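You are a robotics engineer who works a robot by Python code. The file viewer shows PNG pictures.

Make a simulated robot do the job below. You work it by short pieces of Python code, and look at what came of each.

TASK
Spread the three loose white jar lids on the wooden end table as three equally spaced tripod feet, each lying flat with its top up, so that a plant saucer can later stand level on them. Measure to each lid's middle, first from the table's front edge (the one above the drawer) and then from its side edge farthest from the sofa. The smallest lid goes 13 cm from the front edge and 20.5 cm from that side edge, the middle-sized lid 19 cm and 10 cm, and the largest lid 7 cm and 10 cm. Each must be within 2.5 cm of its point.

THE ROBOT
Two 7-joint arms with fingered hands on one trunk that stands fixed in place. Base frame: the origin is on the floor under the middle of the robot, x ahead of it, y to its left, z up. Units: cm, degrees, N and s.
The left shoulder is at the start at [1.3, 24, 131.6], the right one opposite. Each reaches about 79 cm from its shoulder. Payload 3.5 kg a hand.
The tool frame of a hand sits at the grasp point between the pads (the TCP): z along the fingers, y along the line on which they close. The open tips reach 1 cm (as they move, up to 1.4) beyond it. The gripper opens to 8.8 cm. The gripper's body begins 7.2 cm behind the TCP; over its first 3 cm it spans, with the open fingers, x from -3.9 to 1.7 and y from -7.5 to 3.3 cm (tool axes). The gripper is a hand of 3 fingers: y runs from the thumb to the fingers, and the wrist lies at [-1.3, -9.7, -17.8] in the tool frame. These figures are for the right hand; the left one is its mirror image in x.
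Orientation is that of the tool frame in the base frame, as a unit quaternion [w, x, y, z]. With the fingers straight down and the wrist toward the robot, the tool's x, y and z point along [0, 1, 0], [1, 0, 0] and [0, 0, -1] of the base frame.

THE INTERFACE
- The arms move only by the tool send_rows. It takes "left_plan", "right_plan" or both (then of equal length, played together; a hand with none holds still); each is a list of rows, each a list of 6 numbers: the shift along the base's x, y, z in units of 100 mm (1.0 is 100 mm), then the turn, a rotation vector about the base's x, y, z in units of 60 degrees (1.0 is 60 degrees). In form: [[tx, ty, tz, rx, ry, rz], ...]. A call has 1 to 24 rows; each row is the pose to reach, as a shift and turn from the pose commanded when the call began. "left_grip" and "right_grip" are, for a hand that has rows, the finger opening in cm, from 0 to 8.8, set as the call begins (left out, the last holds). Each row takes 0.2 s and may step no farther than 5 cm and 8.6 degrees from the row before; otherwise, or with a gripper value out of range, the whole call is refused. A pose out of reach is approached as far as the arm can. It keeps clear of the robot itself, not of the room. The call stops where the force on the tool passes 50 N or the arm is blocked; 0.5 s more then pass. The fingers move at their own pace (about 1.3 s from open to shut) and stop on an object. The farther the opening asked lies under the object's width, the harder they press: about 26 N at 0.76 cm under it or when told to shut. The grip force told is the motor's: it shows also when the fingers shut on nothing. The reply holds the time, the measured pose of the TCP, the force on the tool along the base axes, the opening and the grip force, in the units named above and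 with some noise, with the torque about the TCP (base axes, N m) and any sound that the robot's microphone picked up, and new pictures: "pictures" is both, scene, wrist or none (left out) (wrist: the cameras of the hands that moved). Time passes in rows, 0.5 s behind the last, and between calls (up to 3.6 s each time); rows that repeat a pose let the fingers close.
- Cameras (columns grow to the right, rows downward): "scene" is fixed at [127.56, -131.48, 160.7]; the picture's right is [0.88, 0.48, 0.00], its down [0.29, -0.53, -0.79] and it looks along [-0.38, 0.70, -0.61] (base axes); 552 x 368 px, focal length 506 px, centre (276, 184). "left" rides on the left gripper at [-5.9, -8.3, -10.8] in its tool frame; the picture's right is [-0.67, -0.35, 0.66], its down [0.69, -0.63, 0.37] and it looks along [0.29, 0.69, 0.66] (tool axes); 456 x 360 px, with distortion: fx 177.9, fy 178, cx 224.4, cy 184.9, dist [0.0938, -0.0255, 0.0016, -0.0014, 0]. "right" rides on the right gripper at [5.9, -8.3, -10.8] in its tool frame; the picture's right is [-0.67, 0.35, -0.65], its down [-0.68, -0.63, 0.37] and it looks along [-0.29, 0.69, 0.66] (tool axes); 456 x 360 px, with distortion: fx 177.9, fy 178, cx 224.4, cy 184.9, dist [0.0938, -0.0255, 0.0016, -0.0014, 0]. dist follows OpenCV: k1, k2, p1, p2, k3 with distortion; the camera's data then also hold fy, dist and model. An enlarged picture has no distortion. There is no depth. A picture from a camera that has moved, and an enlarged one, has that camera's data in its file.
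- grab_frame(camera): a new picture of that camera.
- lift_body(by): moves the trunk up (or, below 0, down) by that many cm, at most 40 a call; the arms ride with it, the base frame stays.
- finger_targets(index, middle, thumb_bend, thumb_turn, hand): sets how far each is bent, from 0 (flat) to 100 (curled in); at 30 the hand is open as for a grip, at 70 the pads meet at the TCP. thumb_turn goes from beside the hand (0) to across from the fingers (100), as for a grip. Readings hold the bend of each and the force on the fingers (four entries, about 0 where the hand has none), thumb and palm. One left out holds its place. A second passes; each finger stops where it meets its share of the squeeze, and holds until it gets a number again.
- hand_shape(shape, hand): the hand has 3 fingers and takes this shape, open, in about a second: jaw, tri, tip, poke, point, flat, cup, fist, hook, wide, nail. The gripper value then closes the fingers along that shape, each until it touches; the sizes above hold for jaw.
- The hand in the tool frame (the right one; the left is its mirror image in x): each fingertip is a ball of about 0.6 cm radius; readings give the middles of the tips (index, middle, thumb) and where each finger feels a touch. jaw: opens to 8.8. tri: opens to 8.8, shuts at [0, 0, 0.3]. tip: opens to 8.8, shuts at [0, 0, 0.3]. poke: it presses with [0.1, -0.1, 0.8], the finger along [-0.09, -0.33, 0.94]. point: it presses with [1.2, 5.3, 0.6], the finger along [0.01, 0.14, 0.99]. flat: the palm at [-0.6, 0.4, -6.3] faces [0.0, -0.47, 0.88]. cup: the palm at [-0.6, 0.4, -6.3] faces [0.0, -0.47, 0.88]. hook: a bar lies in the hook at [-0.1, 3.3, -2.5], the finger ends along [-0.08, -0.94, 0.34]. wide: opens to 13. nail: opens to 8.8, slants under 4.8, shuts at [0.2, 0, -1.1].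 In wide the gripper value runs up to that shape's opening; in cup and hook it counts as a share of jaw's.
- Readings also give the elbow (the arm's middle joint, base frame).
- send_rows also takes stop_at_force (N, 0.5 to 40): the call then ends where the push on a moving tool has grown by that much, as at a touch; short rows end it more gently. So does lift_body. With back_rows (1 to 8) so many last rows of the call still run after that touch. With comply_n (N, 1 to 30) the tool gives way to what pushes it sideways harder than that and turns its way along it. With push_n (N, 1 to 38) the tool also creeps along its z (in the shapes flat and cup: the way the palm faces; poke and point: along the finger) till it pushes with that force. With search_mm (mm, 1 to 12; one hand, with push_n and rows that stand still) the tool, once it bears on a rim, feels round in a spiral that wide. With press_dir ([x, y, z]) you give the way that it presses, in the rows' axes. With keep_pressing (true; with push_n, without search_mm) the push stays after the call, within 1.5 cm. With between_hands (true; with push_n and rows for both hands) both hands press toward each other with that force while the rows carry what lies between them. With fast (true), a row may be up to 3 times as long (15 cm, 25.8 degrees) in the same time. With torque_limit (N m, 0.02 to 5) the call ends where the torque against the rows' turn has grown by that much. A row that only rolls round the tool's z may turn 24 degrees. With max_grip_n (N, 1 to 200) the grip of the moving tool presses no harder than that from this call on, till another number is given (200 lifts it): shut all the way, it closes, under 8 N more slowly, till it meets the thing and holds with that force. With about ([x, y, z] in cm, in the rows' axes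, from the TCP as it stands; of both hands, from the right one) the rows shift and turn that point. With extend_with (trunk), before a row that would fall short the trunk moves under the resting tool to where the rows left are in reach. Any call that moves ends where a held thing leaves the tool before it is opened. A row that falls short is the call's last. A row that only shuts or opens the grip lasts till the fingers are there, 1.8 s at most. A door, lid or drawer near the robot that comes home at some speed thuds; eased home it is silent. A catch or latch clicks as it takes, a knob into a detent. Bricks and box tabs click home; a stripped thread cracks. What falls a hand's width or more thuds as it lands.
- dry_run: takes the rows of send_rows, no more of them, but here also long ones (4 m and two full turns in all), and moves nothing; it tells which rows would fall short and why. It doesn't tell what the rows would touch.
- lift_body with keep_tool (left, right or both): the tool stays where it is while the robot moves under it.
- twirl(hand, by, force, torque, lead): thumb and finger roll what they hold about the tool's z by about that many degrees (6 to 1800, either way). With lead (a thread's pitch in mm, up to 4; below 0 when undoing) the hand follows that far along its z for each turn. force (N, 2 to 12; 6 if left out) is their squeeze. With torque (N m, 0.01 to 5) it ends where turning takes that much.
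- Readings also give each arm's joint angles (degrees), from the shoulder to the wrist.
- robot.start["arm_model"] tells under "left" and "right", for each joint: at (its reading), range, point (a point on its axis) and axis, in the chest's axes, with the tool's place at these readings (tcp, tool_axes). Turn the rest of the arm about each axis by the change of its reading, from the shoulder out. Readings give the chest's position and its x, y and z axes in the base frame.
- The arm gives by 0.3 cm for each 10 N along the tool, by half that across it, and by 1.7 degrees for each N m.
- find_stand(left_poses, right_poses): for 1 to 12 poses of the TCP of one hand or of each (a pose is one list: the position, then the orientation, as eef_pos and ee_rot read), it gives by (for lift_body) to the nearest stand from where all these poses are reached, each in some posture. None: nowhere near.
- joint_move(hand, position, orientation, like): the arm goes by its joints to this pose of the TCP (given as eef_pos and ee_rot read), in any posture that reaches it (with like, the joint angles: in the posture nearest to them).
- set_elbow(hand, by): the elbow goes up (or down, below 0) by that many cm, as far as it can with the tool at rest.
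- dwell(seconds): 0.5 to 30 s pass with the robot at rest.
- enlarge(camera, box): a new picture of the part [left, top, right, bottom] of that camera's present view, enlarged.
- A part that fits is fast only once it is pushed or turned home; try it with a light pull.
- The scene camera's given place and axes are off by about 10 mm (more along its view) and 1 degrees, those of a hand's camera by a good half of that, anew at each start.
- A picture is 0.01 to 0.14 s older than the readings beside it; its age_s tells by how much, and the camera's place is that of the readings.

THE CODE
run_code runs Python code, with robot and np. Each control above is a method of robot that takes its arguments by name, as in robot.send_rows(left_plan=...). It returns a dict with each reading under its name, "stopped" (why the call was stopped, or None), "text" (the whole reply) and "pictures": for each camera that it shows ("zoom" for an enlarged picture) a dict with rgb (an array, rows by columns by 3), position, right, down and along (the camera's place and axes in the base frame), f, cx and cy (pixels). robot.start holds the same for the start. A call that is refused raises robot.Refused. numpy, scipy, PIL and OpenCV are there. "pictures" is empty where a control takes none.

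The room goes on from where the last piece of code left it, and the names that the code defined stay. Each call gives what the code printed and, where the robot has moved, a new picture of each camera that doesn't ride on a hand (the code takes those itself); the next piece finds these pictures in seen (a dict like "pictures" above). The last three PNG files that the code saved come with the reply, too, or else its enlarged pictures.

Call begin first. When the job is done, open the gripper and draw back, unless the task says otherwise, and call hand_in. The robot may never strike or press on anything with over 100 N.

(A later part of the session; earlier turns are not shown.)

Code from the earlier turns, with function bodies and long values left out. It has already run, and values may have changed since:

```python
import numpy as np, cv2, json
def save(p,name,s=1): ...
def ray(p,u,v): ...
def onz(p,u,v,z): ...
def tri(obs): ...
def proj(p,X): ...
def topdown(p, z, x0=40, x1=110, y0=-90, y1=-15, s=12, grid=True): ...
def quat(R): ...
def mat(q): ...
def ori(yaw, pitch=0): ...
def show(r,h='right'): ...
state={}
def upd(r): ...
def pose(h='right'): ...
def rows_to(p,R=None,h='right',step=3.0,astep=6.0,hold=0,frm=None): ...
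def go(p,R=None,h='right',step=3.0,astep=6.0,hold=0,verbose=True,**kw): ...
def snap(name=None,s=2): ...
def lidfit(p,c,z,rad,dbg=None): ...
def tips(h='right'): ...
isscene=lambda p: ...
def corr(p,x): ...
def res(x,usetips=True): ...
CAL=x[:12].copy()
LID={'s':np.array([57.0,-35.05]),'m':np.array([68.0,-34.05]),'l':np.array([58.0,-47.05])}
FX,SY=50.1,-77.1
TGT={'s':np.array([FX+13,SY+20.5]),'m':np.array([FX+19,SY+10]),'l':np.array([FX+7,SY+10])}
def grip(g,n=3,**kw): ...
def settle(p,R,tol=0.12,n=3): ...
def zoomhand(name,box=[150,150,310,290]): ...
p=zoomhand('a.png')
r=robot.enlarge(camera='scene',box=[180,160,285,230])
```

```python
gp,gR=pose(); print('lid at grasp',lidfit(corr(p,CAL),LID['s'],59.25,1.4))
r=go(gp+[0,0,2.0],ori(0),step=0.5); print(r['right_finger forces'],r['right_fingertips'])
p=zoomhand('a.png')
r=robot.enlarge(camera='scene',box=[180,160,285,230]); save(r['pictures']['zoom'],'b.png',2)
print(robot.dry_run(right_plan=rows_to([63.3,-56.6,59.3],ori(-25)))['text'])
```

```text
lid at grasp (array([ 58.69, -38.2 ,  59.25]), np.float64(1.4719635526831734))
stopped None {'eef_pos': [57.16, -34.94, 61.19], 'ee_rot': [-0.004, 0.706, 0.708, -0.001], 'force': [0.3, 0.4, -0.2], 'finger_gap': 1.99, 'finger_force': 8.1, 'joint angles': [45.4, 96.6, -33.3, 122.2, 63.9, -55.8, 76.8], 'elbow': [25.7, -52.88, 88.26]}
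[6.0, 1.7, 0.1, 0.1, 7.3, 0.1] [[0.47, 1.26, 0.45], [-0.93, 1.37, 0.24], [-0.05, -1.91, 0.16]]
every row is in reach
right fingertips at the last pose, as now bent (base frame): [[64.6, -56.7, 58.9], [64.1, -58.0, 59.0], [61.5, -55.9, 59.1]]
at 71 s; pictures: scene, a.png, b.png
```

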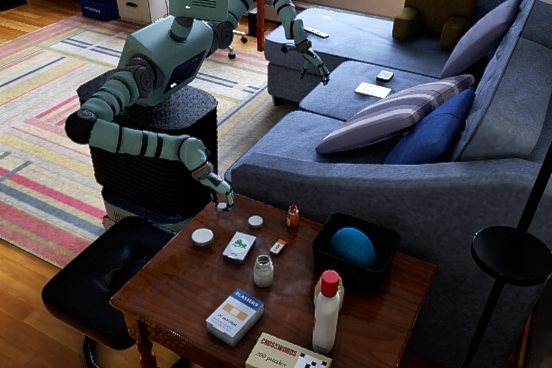

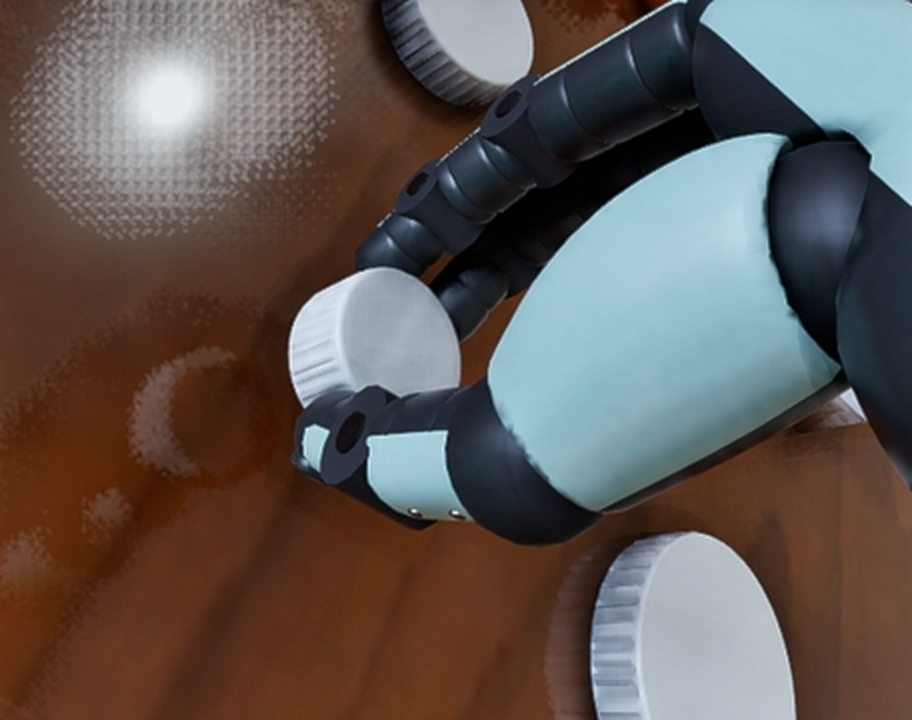

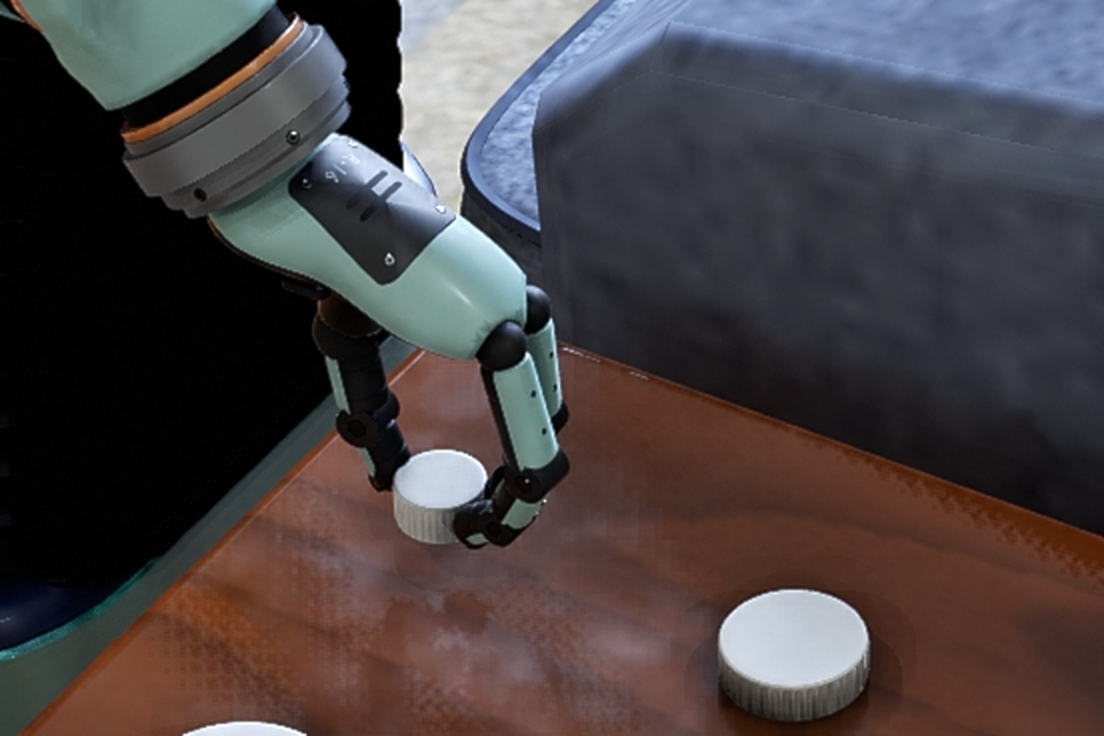

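```python
Rp=ori(-25); off=Rp@np.array([-0.15,-0.25,0])
T=np.r_[TGT['s']-off[:2],0]
go([57.1,-35,64],ori(0),step=1.0)
go(T+[0,0,64],Rp,step=1.5,astep=3)
r=go(T+[0,0,60.3],Rp,step=0.8)
print(r['right_finger forces'])
r=go(T+[0,0,58.9],Rp,step=0.15,stop_at_force=1.5)
r=upd(robot.dwell(seconds=0.5)); show(r); print(r['right_finger forces'],tips())
p=zoomhand('a.png')
r=robot.enlarge(camera='scene',box=[150,220,255,290]); save(r['pictures']['zoom'],'b.png',2)
```

```text
stopped None {'eef_pos': [56.99, -34.91, 64.01], 'ee_rot': [0.003, 0.709, 0.705, 0.001], 'force': [0.0, -0.5, 0.2], 'finger_gap': 1.99, 'finger_force': 7.8, 'joint angles': [46.3, 101.0, -31.6, 124.3, 67.5, -55.9, 77.7], 'elbow': [25.32, -52.51, 90.82]}
stopped None {'eef_pos': [63.56, -56.54, 64.03], 'ee_rot': [0.002, 0.842, 0.54, 0.0], 'force': [0.0, -0.3, 0.0], 'finger_gap': 1.87, 'finger_force': 7.3, 'joint angles': [49.9, 98.9, -35.8, 84.9, 85.6, -48.8, 56.2], 'elbow': [26.18, -52.64, 88.94]}
stopped None {'eef_pos': [63.32, -56.67, 60.28], 'ee_rot': [0.001, 0.844, 0.536, 0.0], 'force': [-0.5, 0.0, -0.3], 'finger_gap': 1.99, 'finger_force': 7.8, 'joint angles': [48.4, 95.0, -36.8, 83.3, 80.1, -46.1, 58.1], 'elbow': [26.84, -52.64, 87.16]}
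[6.0, 2.2, 0.0, 0.0, 7.6, 0.1]
stopped stopped in row 10 (right hand): the force on the tool changed by as much as was asked; the commanded pose now lies on the row's line, as far along as the tool got {'eef_pos': [63.29, -56.6, 59.04], 'ee_rot': [0.0, 0.844, 0.536, -0.001], 'force': [-0.4, 0.8, -0.1], 'finger_gap': 1.91, 'finger_force': 8.4, 'joint angles': [48.1, 93.5, -37.1, 82.5, 78.4, -45.5, 58.4], 'elbow': [26.4, -52.34, 86.48]}
stopped None {'eef_pos': [63.25, -56.36, 58.96], 'ee_rot': [-0.004, 0.845, 0.535, 0.0], 'force': [0.7, -0.5, 0.8], 'finger_gap': 1.91, 'finger_force': 7.6, 'joint angles': [48.4, 93.2, -37.1, 82.0, 79.6, -45.8, 57.5], 'elbow': [26.3, -52.57, 86.53]}
[5.9, 2.1, 0.1, 0.0, 7.4, 0.0] [[ 64.63 -56.46  58.66]
 [ 64.08 -57.77  58.64]
 [ 61.45 -55.61  58.75]]
at 81 s; pictures: scene, a.png, b.png
```

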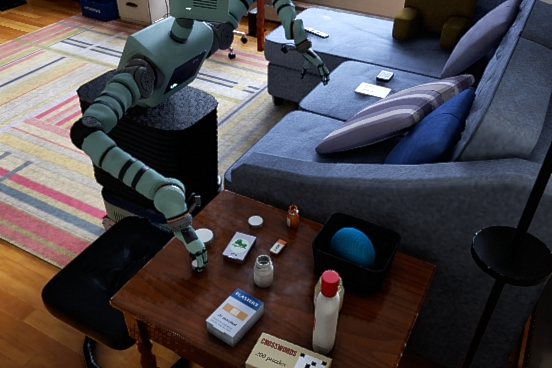

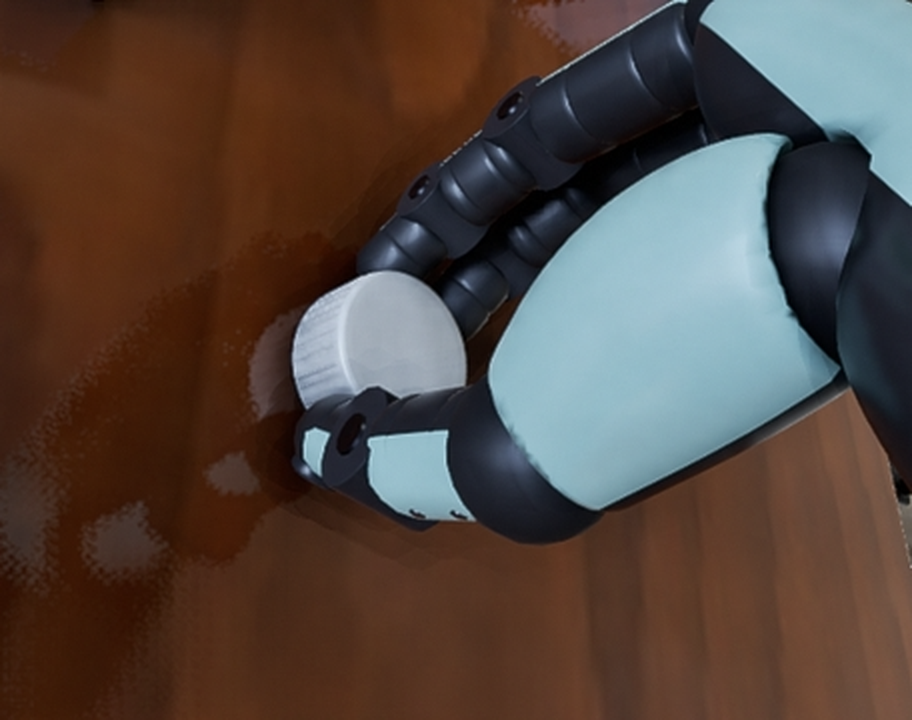

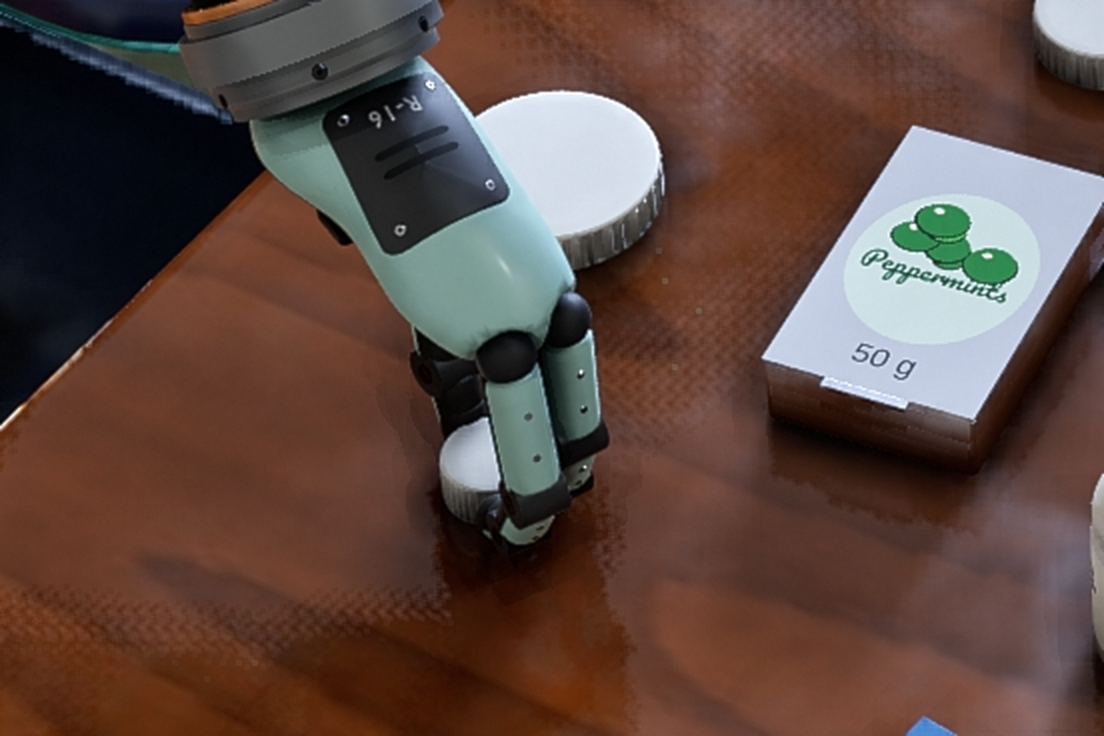

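```python
r=upd(robot.send_rows(right_plan=[[0,0,0.01,0,0,0]]*5,right_grip=5.0)); show(r)
p0,Ra=pose(); go(p0+[0,0,7],Rp,step=1.0)
upd(robot.dwell(seconds=0.5))
p=zoomhand('a.png',[100,140,290,290]); print(lidfit(corr(p,CAL),TGT['s'],59.2,1.4),TGT['s'])
for yaw in (-30,-38,-45):
    for pitch in (0,4,7,10,13):
        t=robot.dry_run(right_plan=rows_to([69.3,-67.2,63],ori(yaw,pitch)))['text'].split('\n')[0]
        t2=robot.dry_run(right_plan=rows_to([69.3,-67.2,59.2],ori(yaw,pitch)))['text'].split('\n')[0]
        print(yaw,pitch,t[:150],'|',t2[:150])
```

```text
stopped None {'eef_pos': [63.41, -56.63, 59.28], 'ee_rot': [-0.004, 0.845, 0.535, 0.0], 'force': [-0.2, -0.5, -0.3], 'finger_gap': 5.0, 'finger_force': 0.0, 'joint angles': [48.4, 93.4, -37.0, 81.9, 80.0, -45.9, 57.2], 'elbow': [26.8, -52.54, 86.34]}
stopped None {'eef_pos': [63.23, -56.56, 66.12], 'ee_rot': [-0.001, 0.842, 0.54, -0.001], 'force': [0.5, 0.7, -0.2], 'finger_gap': 5.02, 'finger_force': 0.0, 'joint angles': [50.1, 101.2, -34.3, 85.7, 89.5, -51.0, 55.1], 'elbow': [25.68, -52.79, 90.64]}
(array([ 63.02, -56.55,  59.2 ]), np.float64(1.3504416996879054)) [ 63.1 -56.6]
-30 0 every row is in reach | every row is in reach
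-30 4 every row is in reach | every row is in reach
-30 7 every row is in reach | every row is in reach
-30 10 every row is in reach | every row is in reach
-30 13 every row is in reach | every row is in reach
-38 0 every row is in reach | every row is in reach
-38 4 every row is in reach | every row is in reach
-38 7 every row is in reach | every row is in reach
-38 10 every row is in reach | every row is in reach
-38 13 every row is in reach | every row is in reach
-45 0 every row is in reach | every row is in reach
-45 4 every row is in reach | every row is in reach
-45 7 every row is in reach | every row is in reach
-45 10 every row is in reach | every row is in reach
-45 13 every row is in reach | every row is in reach
at 84 s; pictures: scene, a.png
```

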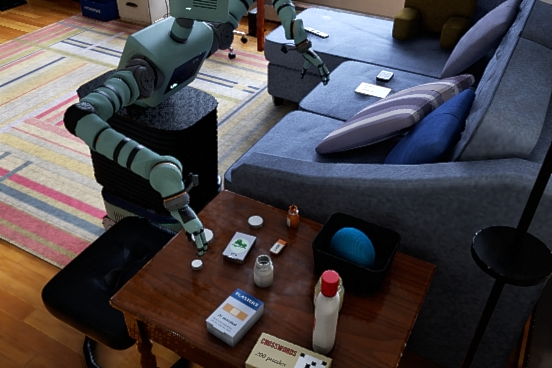

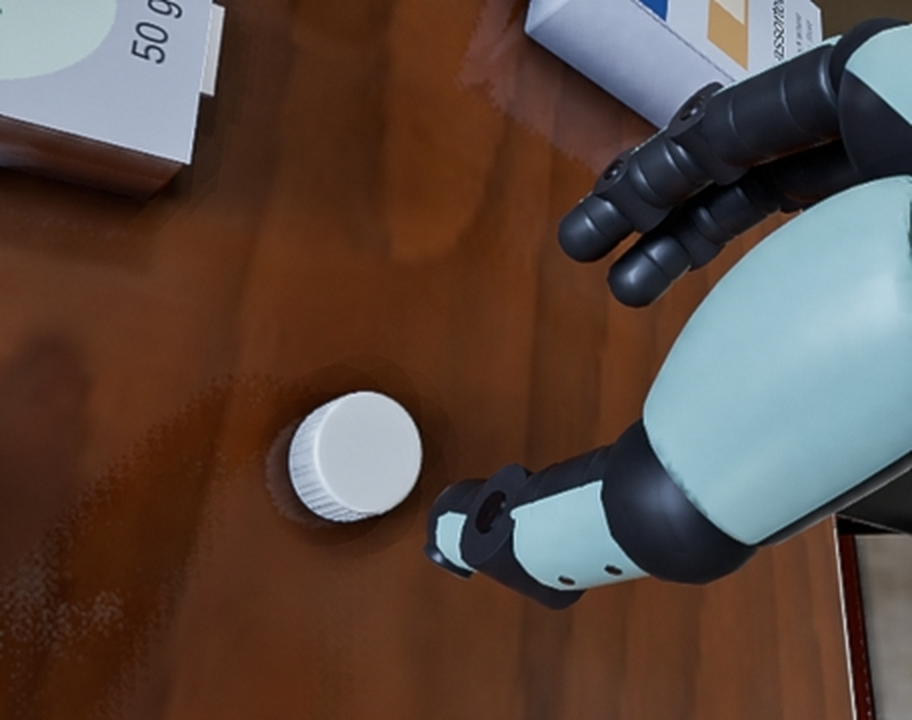

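```python
r=go([69.3,-67.2,64],ori(-38),step=1.5,astep=3)
r=go([69.3,-67.2,60.5],ori(-38),step=0.7,stop_at_force=3)
print(tips())
p=snap('a.png')
r=go([69.3,-67.2,65],ori(-38),step=1)
```

```text
stopped None {'eef_pos': [69.22, -67.09, 63.85], 'ee_rot': [0.003, 0.899, 0.438, 0.0], 'force': [0.4, 0.4, -0.3], 'finger_gap': 5.02, 'finger_force': 0.2, 'joint angles': [74.6, 76.3, -34.6, 37.3, 84.4, -60.5, 35.0], 'elbow': [35.35, -48.22, 83.13]}
stopped None {'eef_pos': [69.6, -67.24, 60.6], 'ee_rot': [-0.004, 0.899, 0.438, -0.001], 'force': [-0.2, 0.1, -0.2], 'finger_gap': 5.02, 'finger_force': 0.0, 'joint angles': [76.3, 71.1, -34.3, 28.5, 83.4, -56.2, 28.4], 'elbow': [37.04, -46.77, 81.75]}
[[ 72.33 -68.65  60.16]
 [ 71.43 -69.93  60.24]
 [ 67.1  -65.31  60.35]]
stopped None {'eef_pos': [69.19, -67.34, 65.08], 'ee_rot': [0.001, 0.899, 0.438, 0.0], 'force': [0.3, 0.1, 0.0], 'finger_gap': 5.02, 'finger_force': 0.0, 'joint angles': [75.5, 76.7, -33.2, 37.0, 84.1, -62.4, 34.7], 'elbow': [35.58, -48.03, 83.5]}
at 90 s; pictures: scene, a.png
```

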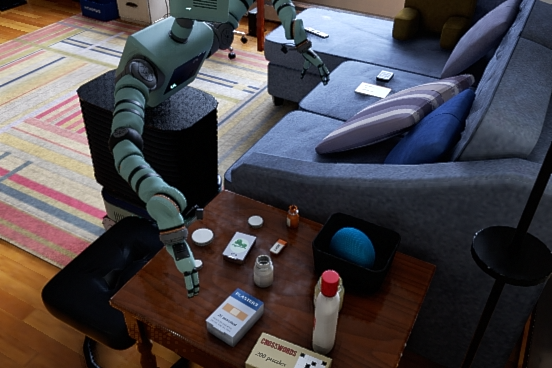

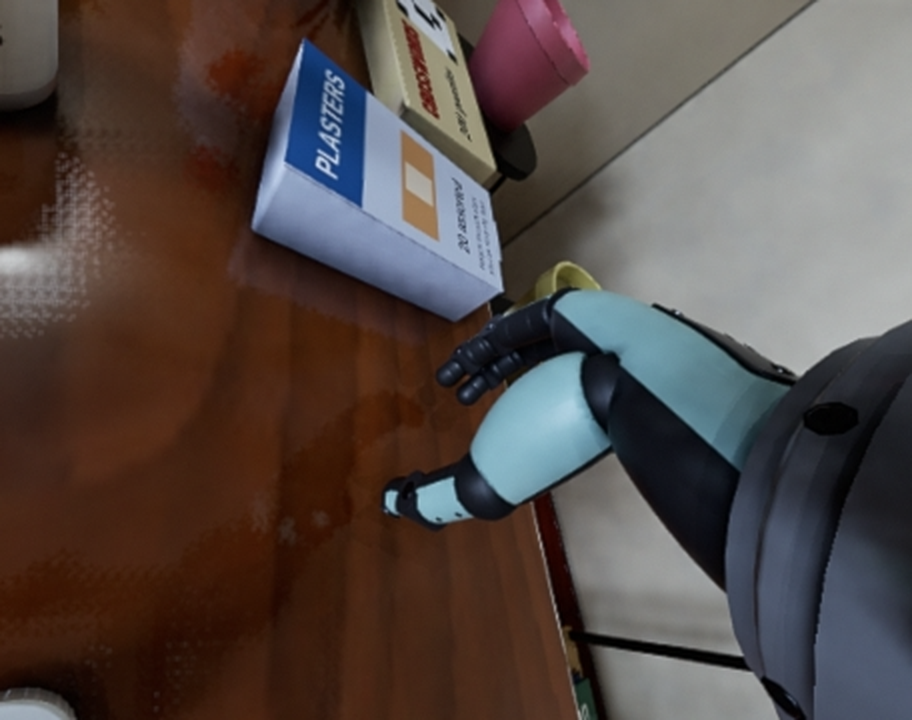

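```python
go([64,-52,67],ori(-20),step=2,astep=4)
go([67.9,-33.9,67],ori(0),step=2,astep=4,right_grip=6.4)
go([68.0,-33.9,61.5],ori(0),step=1.0); settle(np.array([68.0,-33.9,61.5]),ori(0))
p=zoomhand('a.png'); print(lidfit(corr(p,CAL),LID['m'],59.2,2.1)); print(tips())
r=robot.enlarge(camera='scene',box=[205,175,310,245]); save(r['pictures']['zoom'],'b.png',2)
```

```text
stopped None {'eef_pos': [64.06, -51.77, 67.26], 'ee_rot': [0.003, 0.82, 0.572, 0.002], 'force': [0.4, 1.1, -0.1], 'finger_gap': 5.02, 'finger_force': 0.1, 'joint angles': [51.7, 100.4, -32.4, 92.6, 86.1, -54.9, 59.8], 'elbow': [26.01, -52.45, 90.42]}
stopped None {'eef_pos': [67.63, -33.89, 66.98], 'ee_rot': [0.0, 0.705, 0.709, -0.001], 'force': [0.1, 0.4, -0.7], 'finger_gap': 6.52, 'finger_force': 0.1, 'joint angles': [68.2, 81.0, -34.9, 102.0, 80.6, -73.5, 61.8], 'elbow': [32.59, -49.94, 83.67]}
stopped None {'eef_pos': [68.27, -34.02, 61.39], 'ee_rot': [-0.001, 0.707, 0.707, 0.001], 'force': [0.2, 0.3, -1.1], 'finger_gap': 6.52, 'finger_force': 0.0, 'joint angles': [65.0, 77.0, -38.0, 98.6, 72.5, -66.8, 61.1], 'elbow': [33.21, -49.49, 80.91]}
stopped None {'eef_pos': [67.88, -33.88, 61.51], 'ee_rot': [-0.001, 0.707, 0.707, 0.001], 'force': [1.0, -0.8, -0.3], 'finger_gap': 6.52, 'finger_force': 0.0, 'joint angles': [64.7, 77.4, -37.8, 99.5, 72.5, -66.9, 61.7], 'elbow': [32.82, -49.23, 81.31]}
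(array([ 67.98, -34.11,  59.2 ]), np.float64(2.069125666189673))
[[ 71.73 -33.38  61.1 ]
 [ 71.7  -34.84  61.24]
 [ 64.01 -33.9   61.17]]
at 100 s; pictures: scene, a.png, b.png
```

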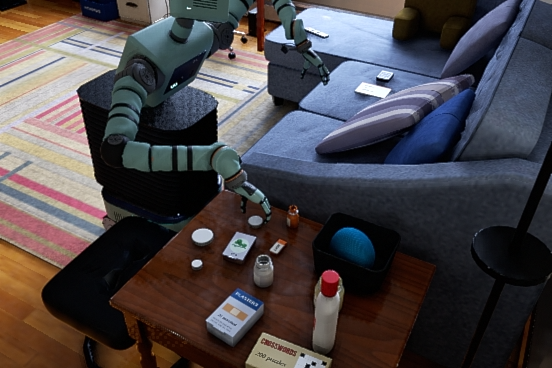

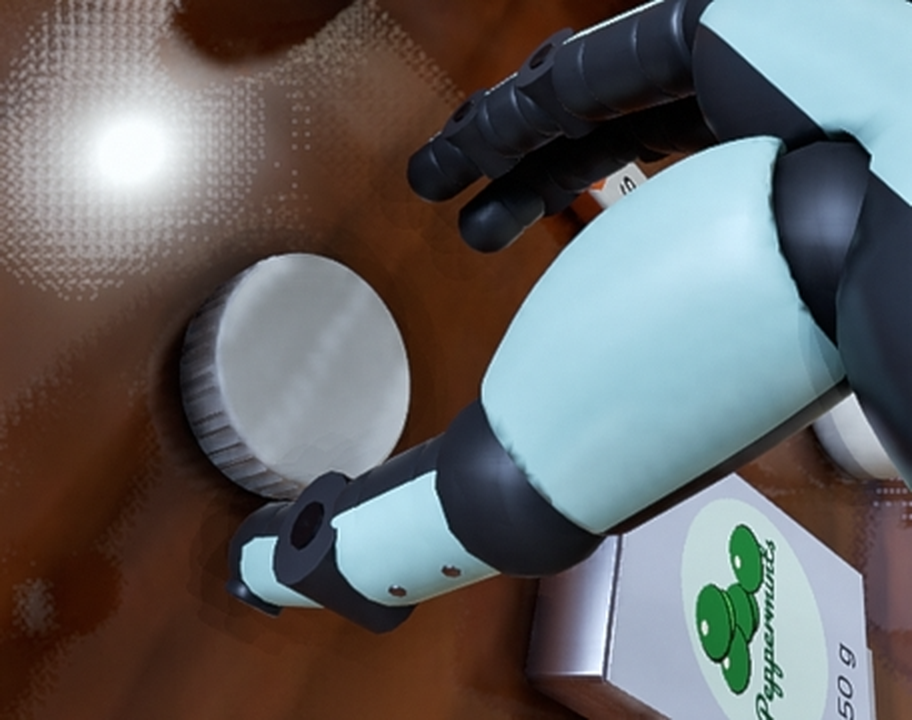

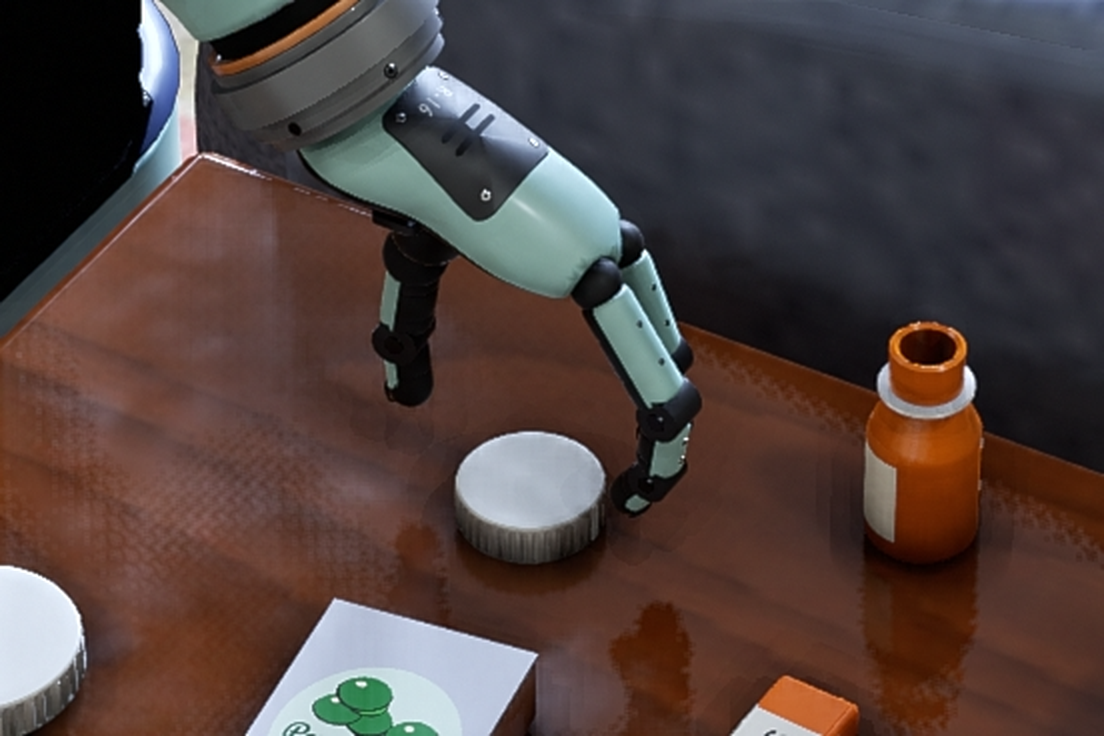

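```python
r=go([68.1,-33.95,59.1],ori(0),step=0.4,stop_at_force=3,hold=1)
print(tips())
r=grip(0,n=6,max_grip_n=8); show(r); print(r['right_finger forces'],r['right_fingertips']); print(tips())
gp,gR=pose()
p=zoomhand('c.png')
r=go(gp+[0,0,2.0],ori(0),step=0.5); print(r['right_finger forces'],r['right_fingertips'])
p=zoomhand('a.png')
r=robot.enlarge(camera='scene',box=[205,175,310,245]); save(r['pictures']['zoom'],'b.png',2)
```

```text
stopped None {'eef_pos': [68.25, -34.06, 59.02], 'ee_rot': [0.003, 0.708, 0.707, -0.001], 'force': [0.5, 0.2, -0.1], 'finger_gap': 6.52, 'finger_force': 0.1, 'joint angles': [63.0, 75.3, -38.5, 97.5, 68.8, -64.4, 60.8], 'elbow': [33.02, -48.86, 79.98]}
[[ 72.1  -33.57  58.62]
 [ 72.07 -35.03  58.77]
 [ 64.38 -34.08  58.67]]
stopped None {'eef_pos': [68.24, -34.06, 59.03], 'ee_rot': [0.003, 0.708, 0.707, -0.001], 'force': [0.1, 0.5, 1.0], 'finger_gap': 3.56, 'finger_force': 4.8, 'joint angles': [63.0, 75.3, -38.5, 97.5, 68.8, -64.4, 60.9], 'elbow': [33.02, -48.86, 79.98]}
[3.0, 1.9, 0.0, 0.0, 4.7, 0.0] [[0.5, 2.34, 0.27], [-1.03, 2.08, 0.31], [0.03, -2.76, 0.17]]
[[ 70.58 -33.56  58.76]
 [ 70.32 -35.09  58.73]
 [ 65.48 -34.03  58.85]]
stopped None {'eef_pos': [68.18, -34.14, 61.05], 'ee_rot': [-0.001, 0.707, 0.707, 0.0], 'force': [0.7, -0.1, -0.3], 'finger_gap': 3.58, 'finger_force': 6.1, 'joint angles': [64.5, 76.9, -37.8, 98.5, 72.4, -66.5, 60.7], 'elbow': [32.88, -49.05, 80.77]}
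[2.9, 1.8, 0.1, 0.0, 4.7, 0.1] [[0.5, 2.34, 0.27], [-1.03, 2.08, 0.31], [0.03, -2.76, 0.17]]
at 105 s; pictures: scene, c.png, a.png, b.png
```

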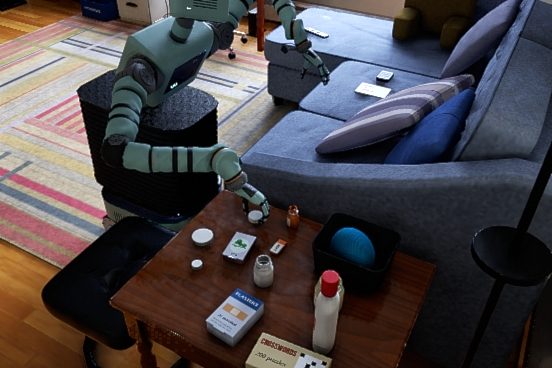

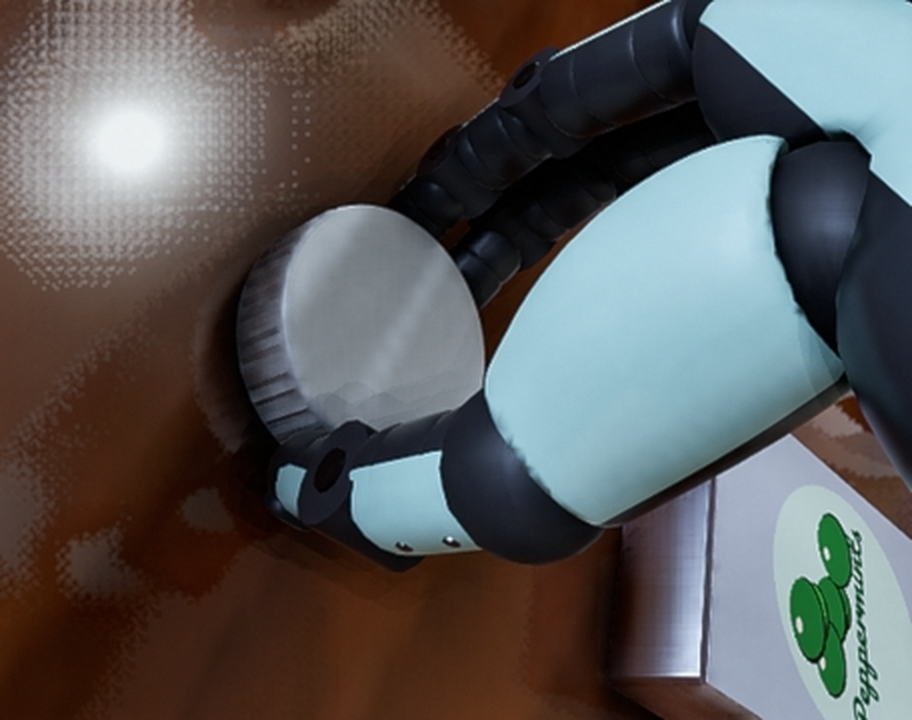

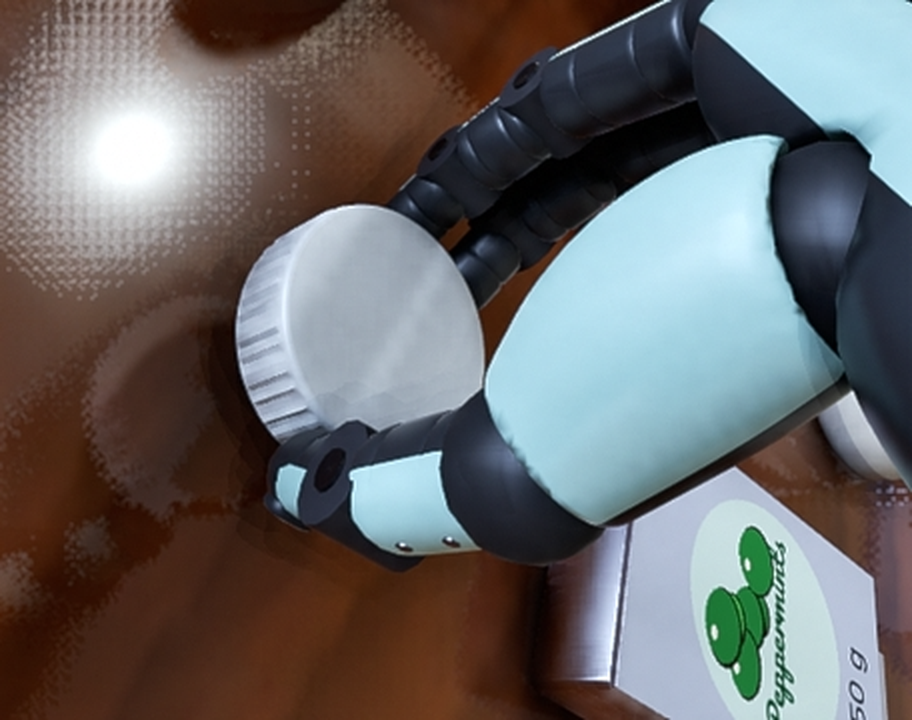

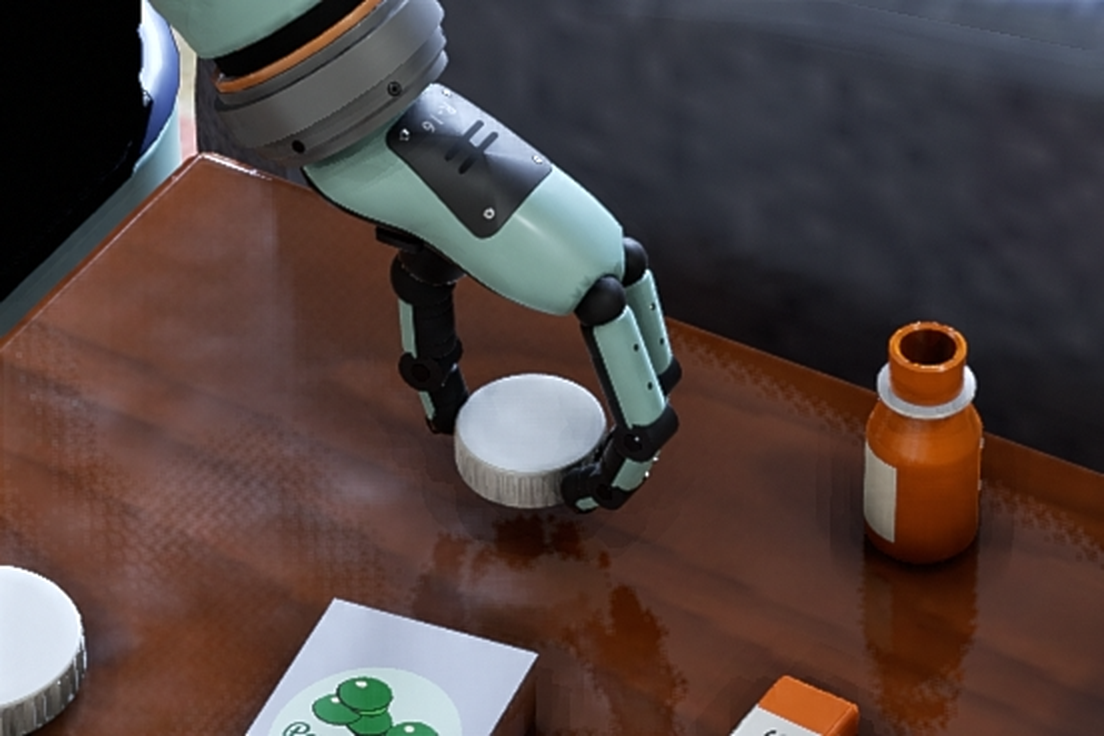

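```python
Rp=ori(-38); off=Rp@np.array([-0.05,-0.2,0])
T=np.r_[TGT['m']-off[:2],0]
go([67.5,-34.5,65],ori(0),step=1.0)
r=go([66,-54,65],ori(-25),step=1.5,astep=3); print(r['right_finger forces'])
r=go(T+[0,0,64],Rp,step=1.2,astep=3)
r=go(T+[0,0,60.3],Rp,step=0.7)
print(r['right_finger forces'])
r=go(T+[0,0,58.7],Rp,step=0.15,stop_at_force=2)
r=upd(robot.dwell(seconds=0.5)); show(r); print(r['right_finger forces'],tips())
p=zoomhand('a.png')
r=robot.enlarge(camera='scene',box=[145,250,250,320]); save(r['pictures']['zoom'],'b.png',2)
```

```text
stopped None {'eef_pos': [67.44, -34.35, 65.04], 'ee_rot': [-0.001, 0.707, 0.707, 0.0], 'force': [-0.4, 0.1, -0.4], 'finger_gap': 3.58, 'finger_force': 5.8, 'joint angles': [66.4, 81.2, -36.1, 102.0, 78.2, -70.1, 61.8], 'elbow': [32.48, -49.7, 83.15]}
stopped None {'eef_pos': [66.03, -53.98, 64.88], 'ee_rot': [0.001, 0.843, 0.537, -0.001], 'force': [0.0, -0.8, -0.6], 'finger_gap': 3.61, 'finger_force': 5.8, 'joint angles': [55.4, 92.5, -32.6, 83.7, 82.9, -59.6, 60.1], 'elbow': [28.09, -52.09, 86.81]}
[3.6, 2.4, 0.0, 0.0, 5.5, 0.0]
stopped None {'eef_pos': [69.29, -67.23, 64.02], 'ee_rot': [0.001, 0.899, 0.438, 0.001], 'force': [-0.4, 0.0, 0.4], 'finger_gap': 3.55, 'finger_force': 5.3, 'joint angles': [74.6, 75.5, -32.1, 36.2, 82.9, -61.4, 34.2], 'elbow': [35.51, -47.88, 82.85]}
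stopped None {'eef_pos': [69.45, -67.23, 60.36], 'ee_rot': [0.0, 0.899, 0.437, -0.003], 'force': [1.1, 0.0, -0.3], 'finger_gap': 3.55, 'finger_force': 5.3, 'joint angles': [74.3, 71.3, -32.2, 30.6, 81.2, -56.5, 30.1], 'elbow': [36.57, -47.06, 81.32]}
[3.2, 2.0, 0.0, 0.0, 5.1, 0.0]
stopped stopped in row 12 (right hand): the force on the tool changed by as much as was asked; the commanded pose now lies on the row's line, as far along as the tool got {'eef_pos': [69.15, -67.38, 58.86], 'ee_rot': [-0.001, 0.899, 0.437, 0.001], 'force': [-0.2, 0.4, 0.1], 'finger_gap': 3.56, 'finger_force': 6.7, 'joint angles': [73.4, 70.3, -31.7, 29.4, 81.2, -54.4, 28.6], 'elbow': [36.59, -46.8, 80.42]}
stopped None {'eef_pos': [69.14, -67.36, 58.88], 'ee_rot': [-0.001, 0.899, 0.437, 0.0], 'force': [-0.3, 0.5, 1.2], 'finger_gap': 3.47, 'finger_force': 5.8, 'joint angles': [73.3, 70.4, -31.7, 29.6, 81.2, -54.5, 28.8], 'elbow': [36.43, -46.54, 80.42]}
[3.2, 2.0, 0.1, 0.1, 4.8, 0.0] [[ 71.16 -68.37  58.61]
 [ 70.21 -69.3   58.62]
 [ 66.97 -65.7   58.57]]
at 118 s; pictures: scene, a.png, b.png
```

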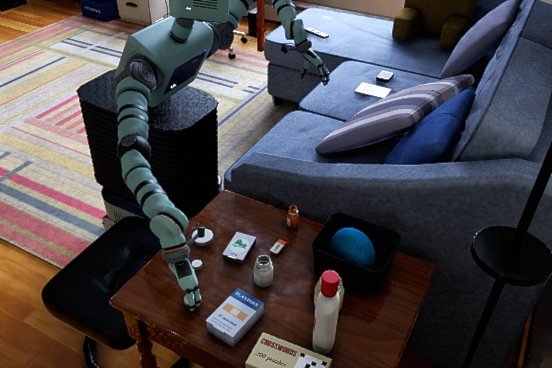

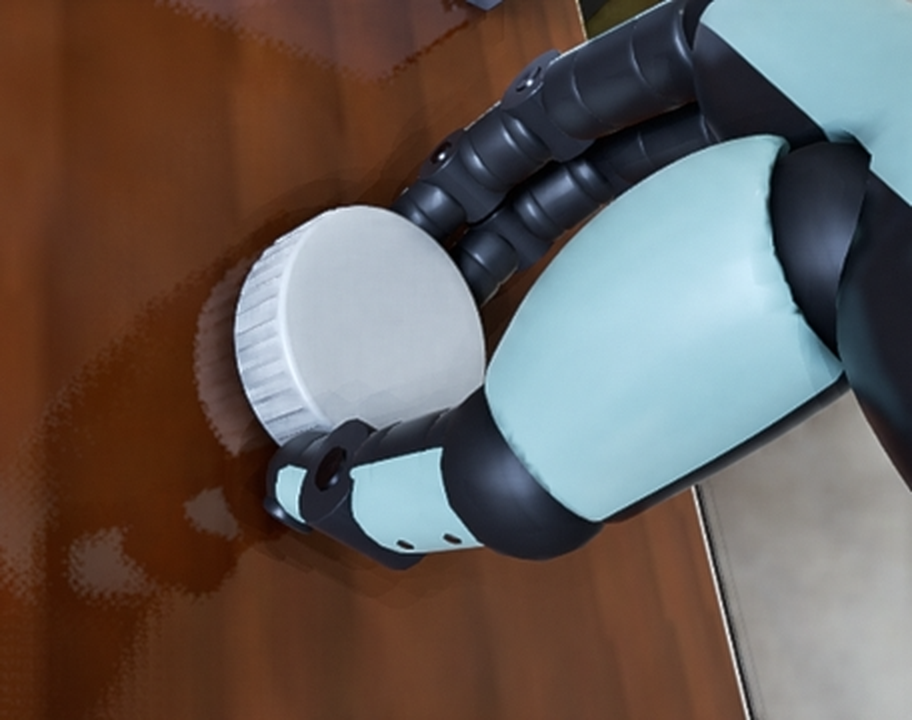

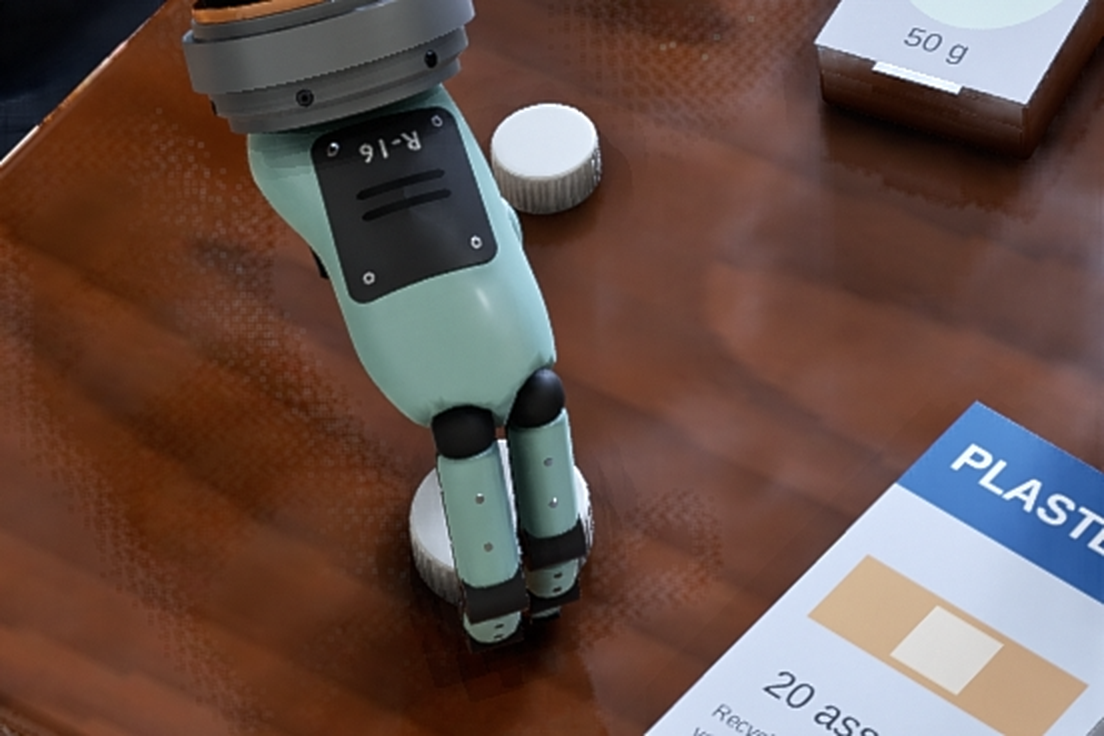

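```python
r=upd(robot.send_rows(right_plan=[[0,0,0.015,0,0,0]]*5,right_grip=6.2)); show(r)
p0,Ra=pose(); go(p0+[0,0,6.5],Rp,step=1.0)
upd(robot.dwell(seconds=0.5))
p=zoomhand('c.png',[100,140,290,290]); print(lidfit(corr(p,CAL),TGT['m'],59.2,2.1),TGT['m'])
go([58.1,-47.0,66],ori(-10),step=2,astep=4,right_grip=8.2)
go([58.1,-46.95,61.5],ori(-10),step=1.0); settle(np.array([58.1,-46.95,61.5]),ori(-10))
p=zoomhand('a.png'); print(lidfit(corr(p,CAL),LID['l'],59.2,3.0)); print(tips())
r=robot.enlarge(camera='scene',box=[150,190,255,260]); save(r['pictures']['zoom'],'b.png',2)
```

```text
stopped None {'eef_pos': [69.15, -67.19, 58.99], 'ee_rot': [-0.001, 0.899, 0.437, 0.001], 'force': [-0.1, 0.0, 0.0], 'finger_gap': 6.37, 'finger_force': 0.2, 'joint angles': [72.9, 70.7, -31.7, 30.5, 81.2, -54.8, 29.5], 'elbow': [36.26, -46.88, 80.48]}
stopped None {'eef_pos': [69.17, -67.33, 65.78], 'ee_rot': [-0.001, 0.897, 0.442, 0.0], 'force': [-0.3, 0.2, -1.2], 'finger_gap': 6.3, 'finger_force': 0.0, 'joint angles': [74.6, 76.6, -29.7, 37.7, 83.2, -64.4, 34.4], 'elbow': [35.35, -48.61, 83.64]}
(array([ 68.97, -66.79,  59.2 ]), np.float64(2.166862090880933)) [ 69.1 -67.1]
stopped None {'eef_pos': [58.06, -46.89, 65.93], 'ee_rot': [0.002, 0.766, 0.643, -0.002], 'force': [-0.2, 0.3, -0.8], 'finger_gap': 8.15, 'finger_force': 0.1, 'joint angles': [32.0, 116.6, -27.7, 109.7, 79.2, -33.3, 63.7], 'elbow': [23.78, -51.25, 97.77]}
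stopped None {'eef_pos': [58.25, -46.87, 61.37], 'ee_rot': [-0.003, 0.766, 0.643, 0.005], 'force': [0.6, -0.7, -0.8], 'finger_gap': 8.15, 'finger_force': 0.0, 'joint angles': [30.7, 107.4, -27.2, 107.5, 70.5, -35.8, 66.7], 'elbow': [23.69, -52.43, 93.25]}
stopped None {'eef_pos': [58.11, -46.82, 61.63], 'ee_rot': [0.0, 0.766, 0.643, -0.001], 'force': [-0.8, 0.1, 1.0], 'finger_gap': 8.15, 'finger_force': 0.1, 'joint angles': [30.8, 107.7, -27.1, 107.9, 70.4, -36.6, 67.1], 'elbow': [23.49, -52.72, 93.29]}
(array([ 57.9 , -47.04,  59.2 ]), np.float64(2.956939164575789))
[[ 62.72 -47.12  61.32]
 [ 62.58 -48.56  61.26]
 [ 53.47 -45.95  61.49]]
at 130 s; pictures: scene, c.png, a.png, b.png
```

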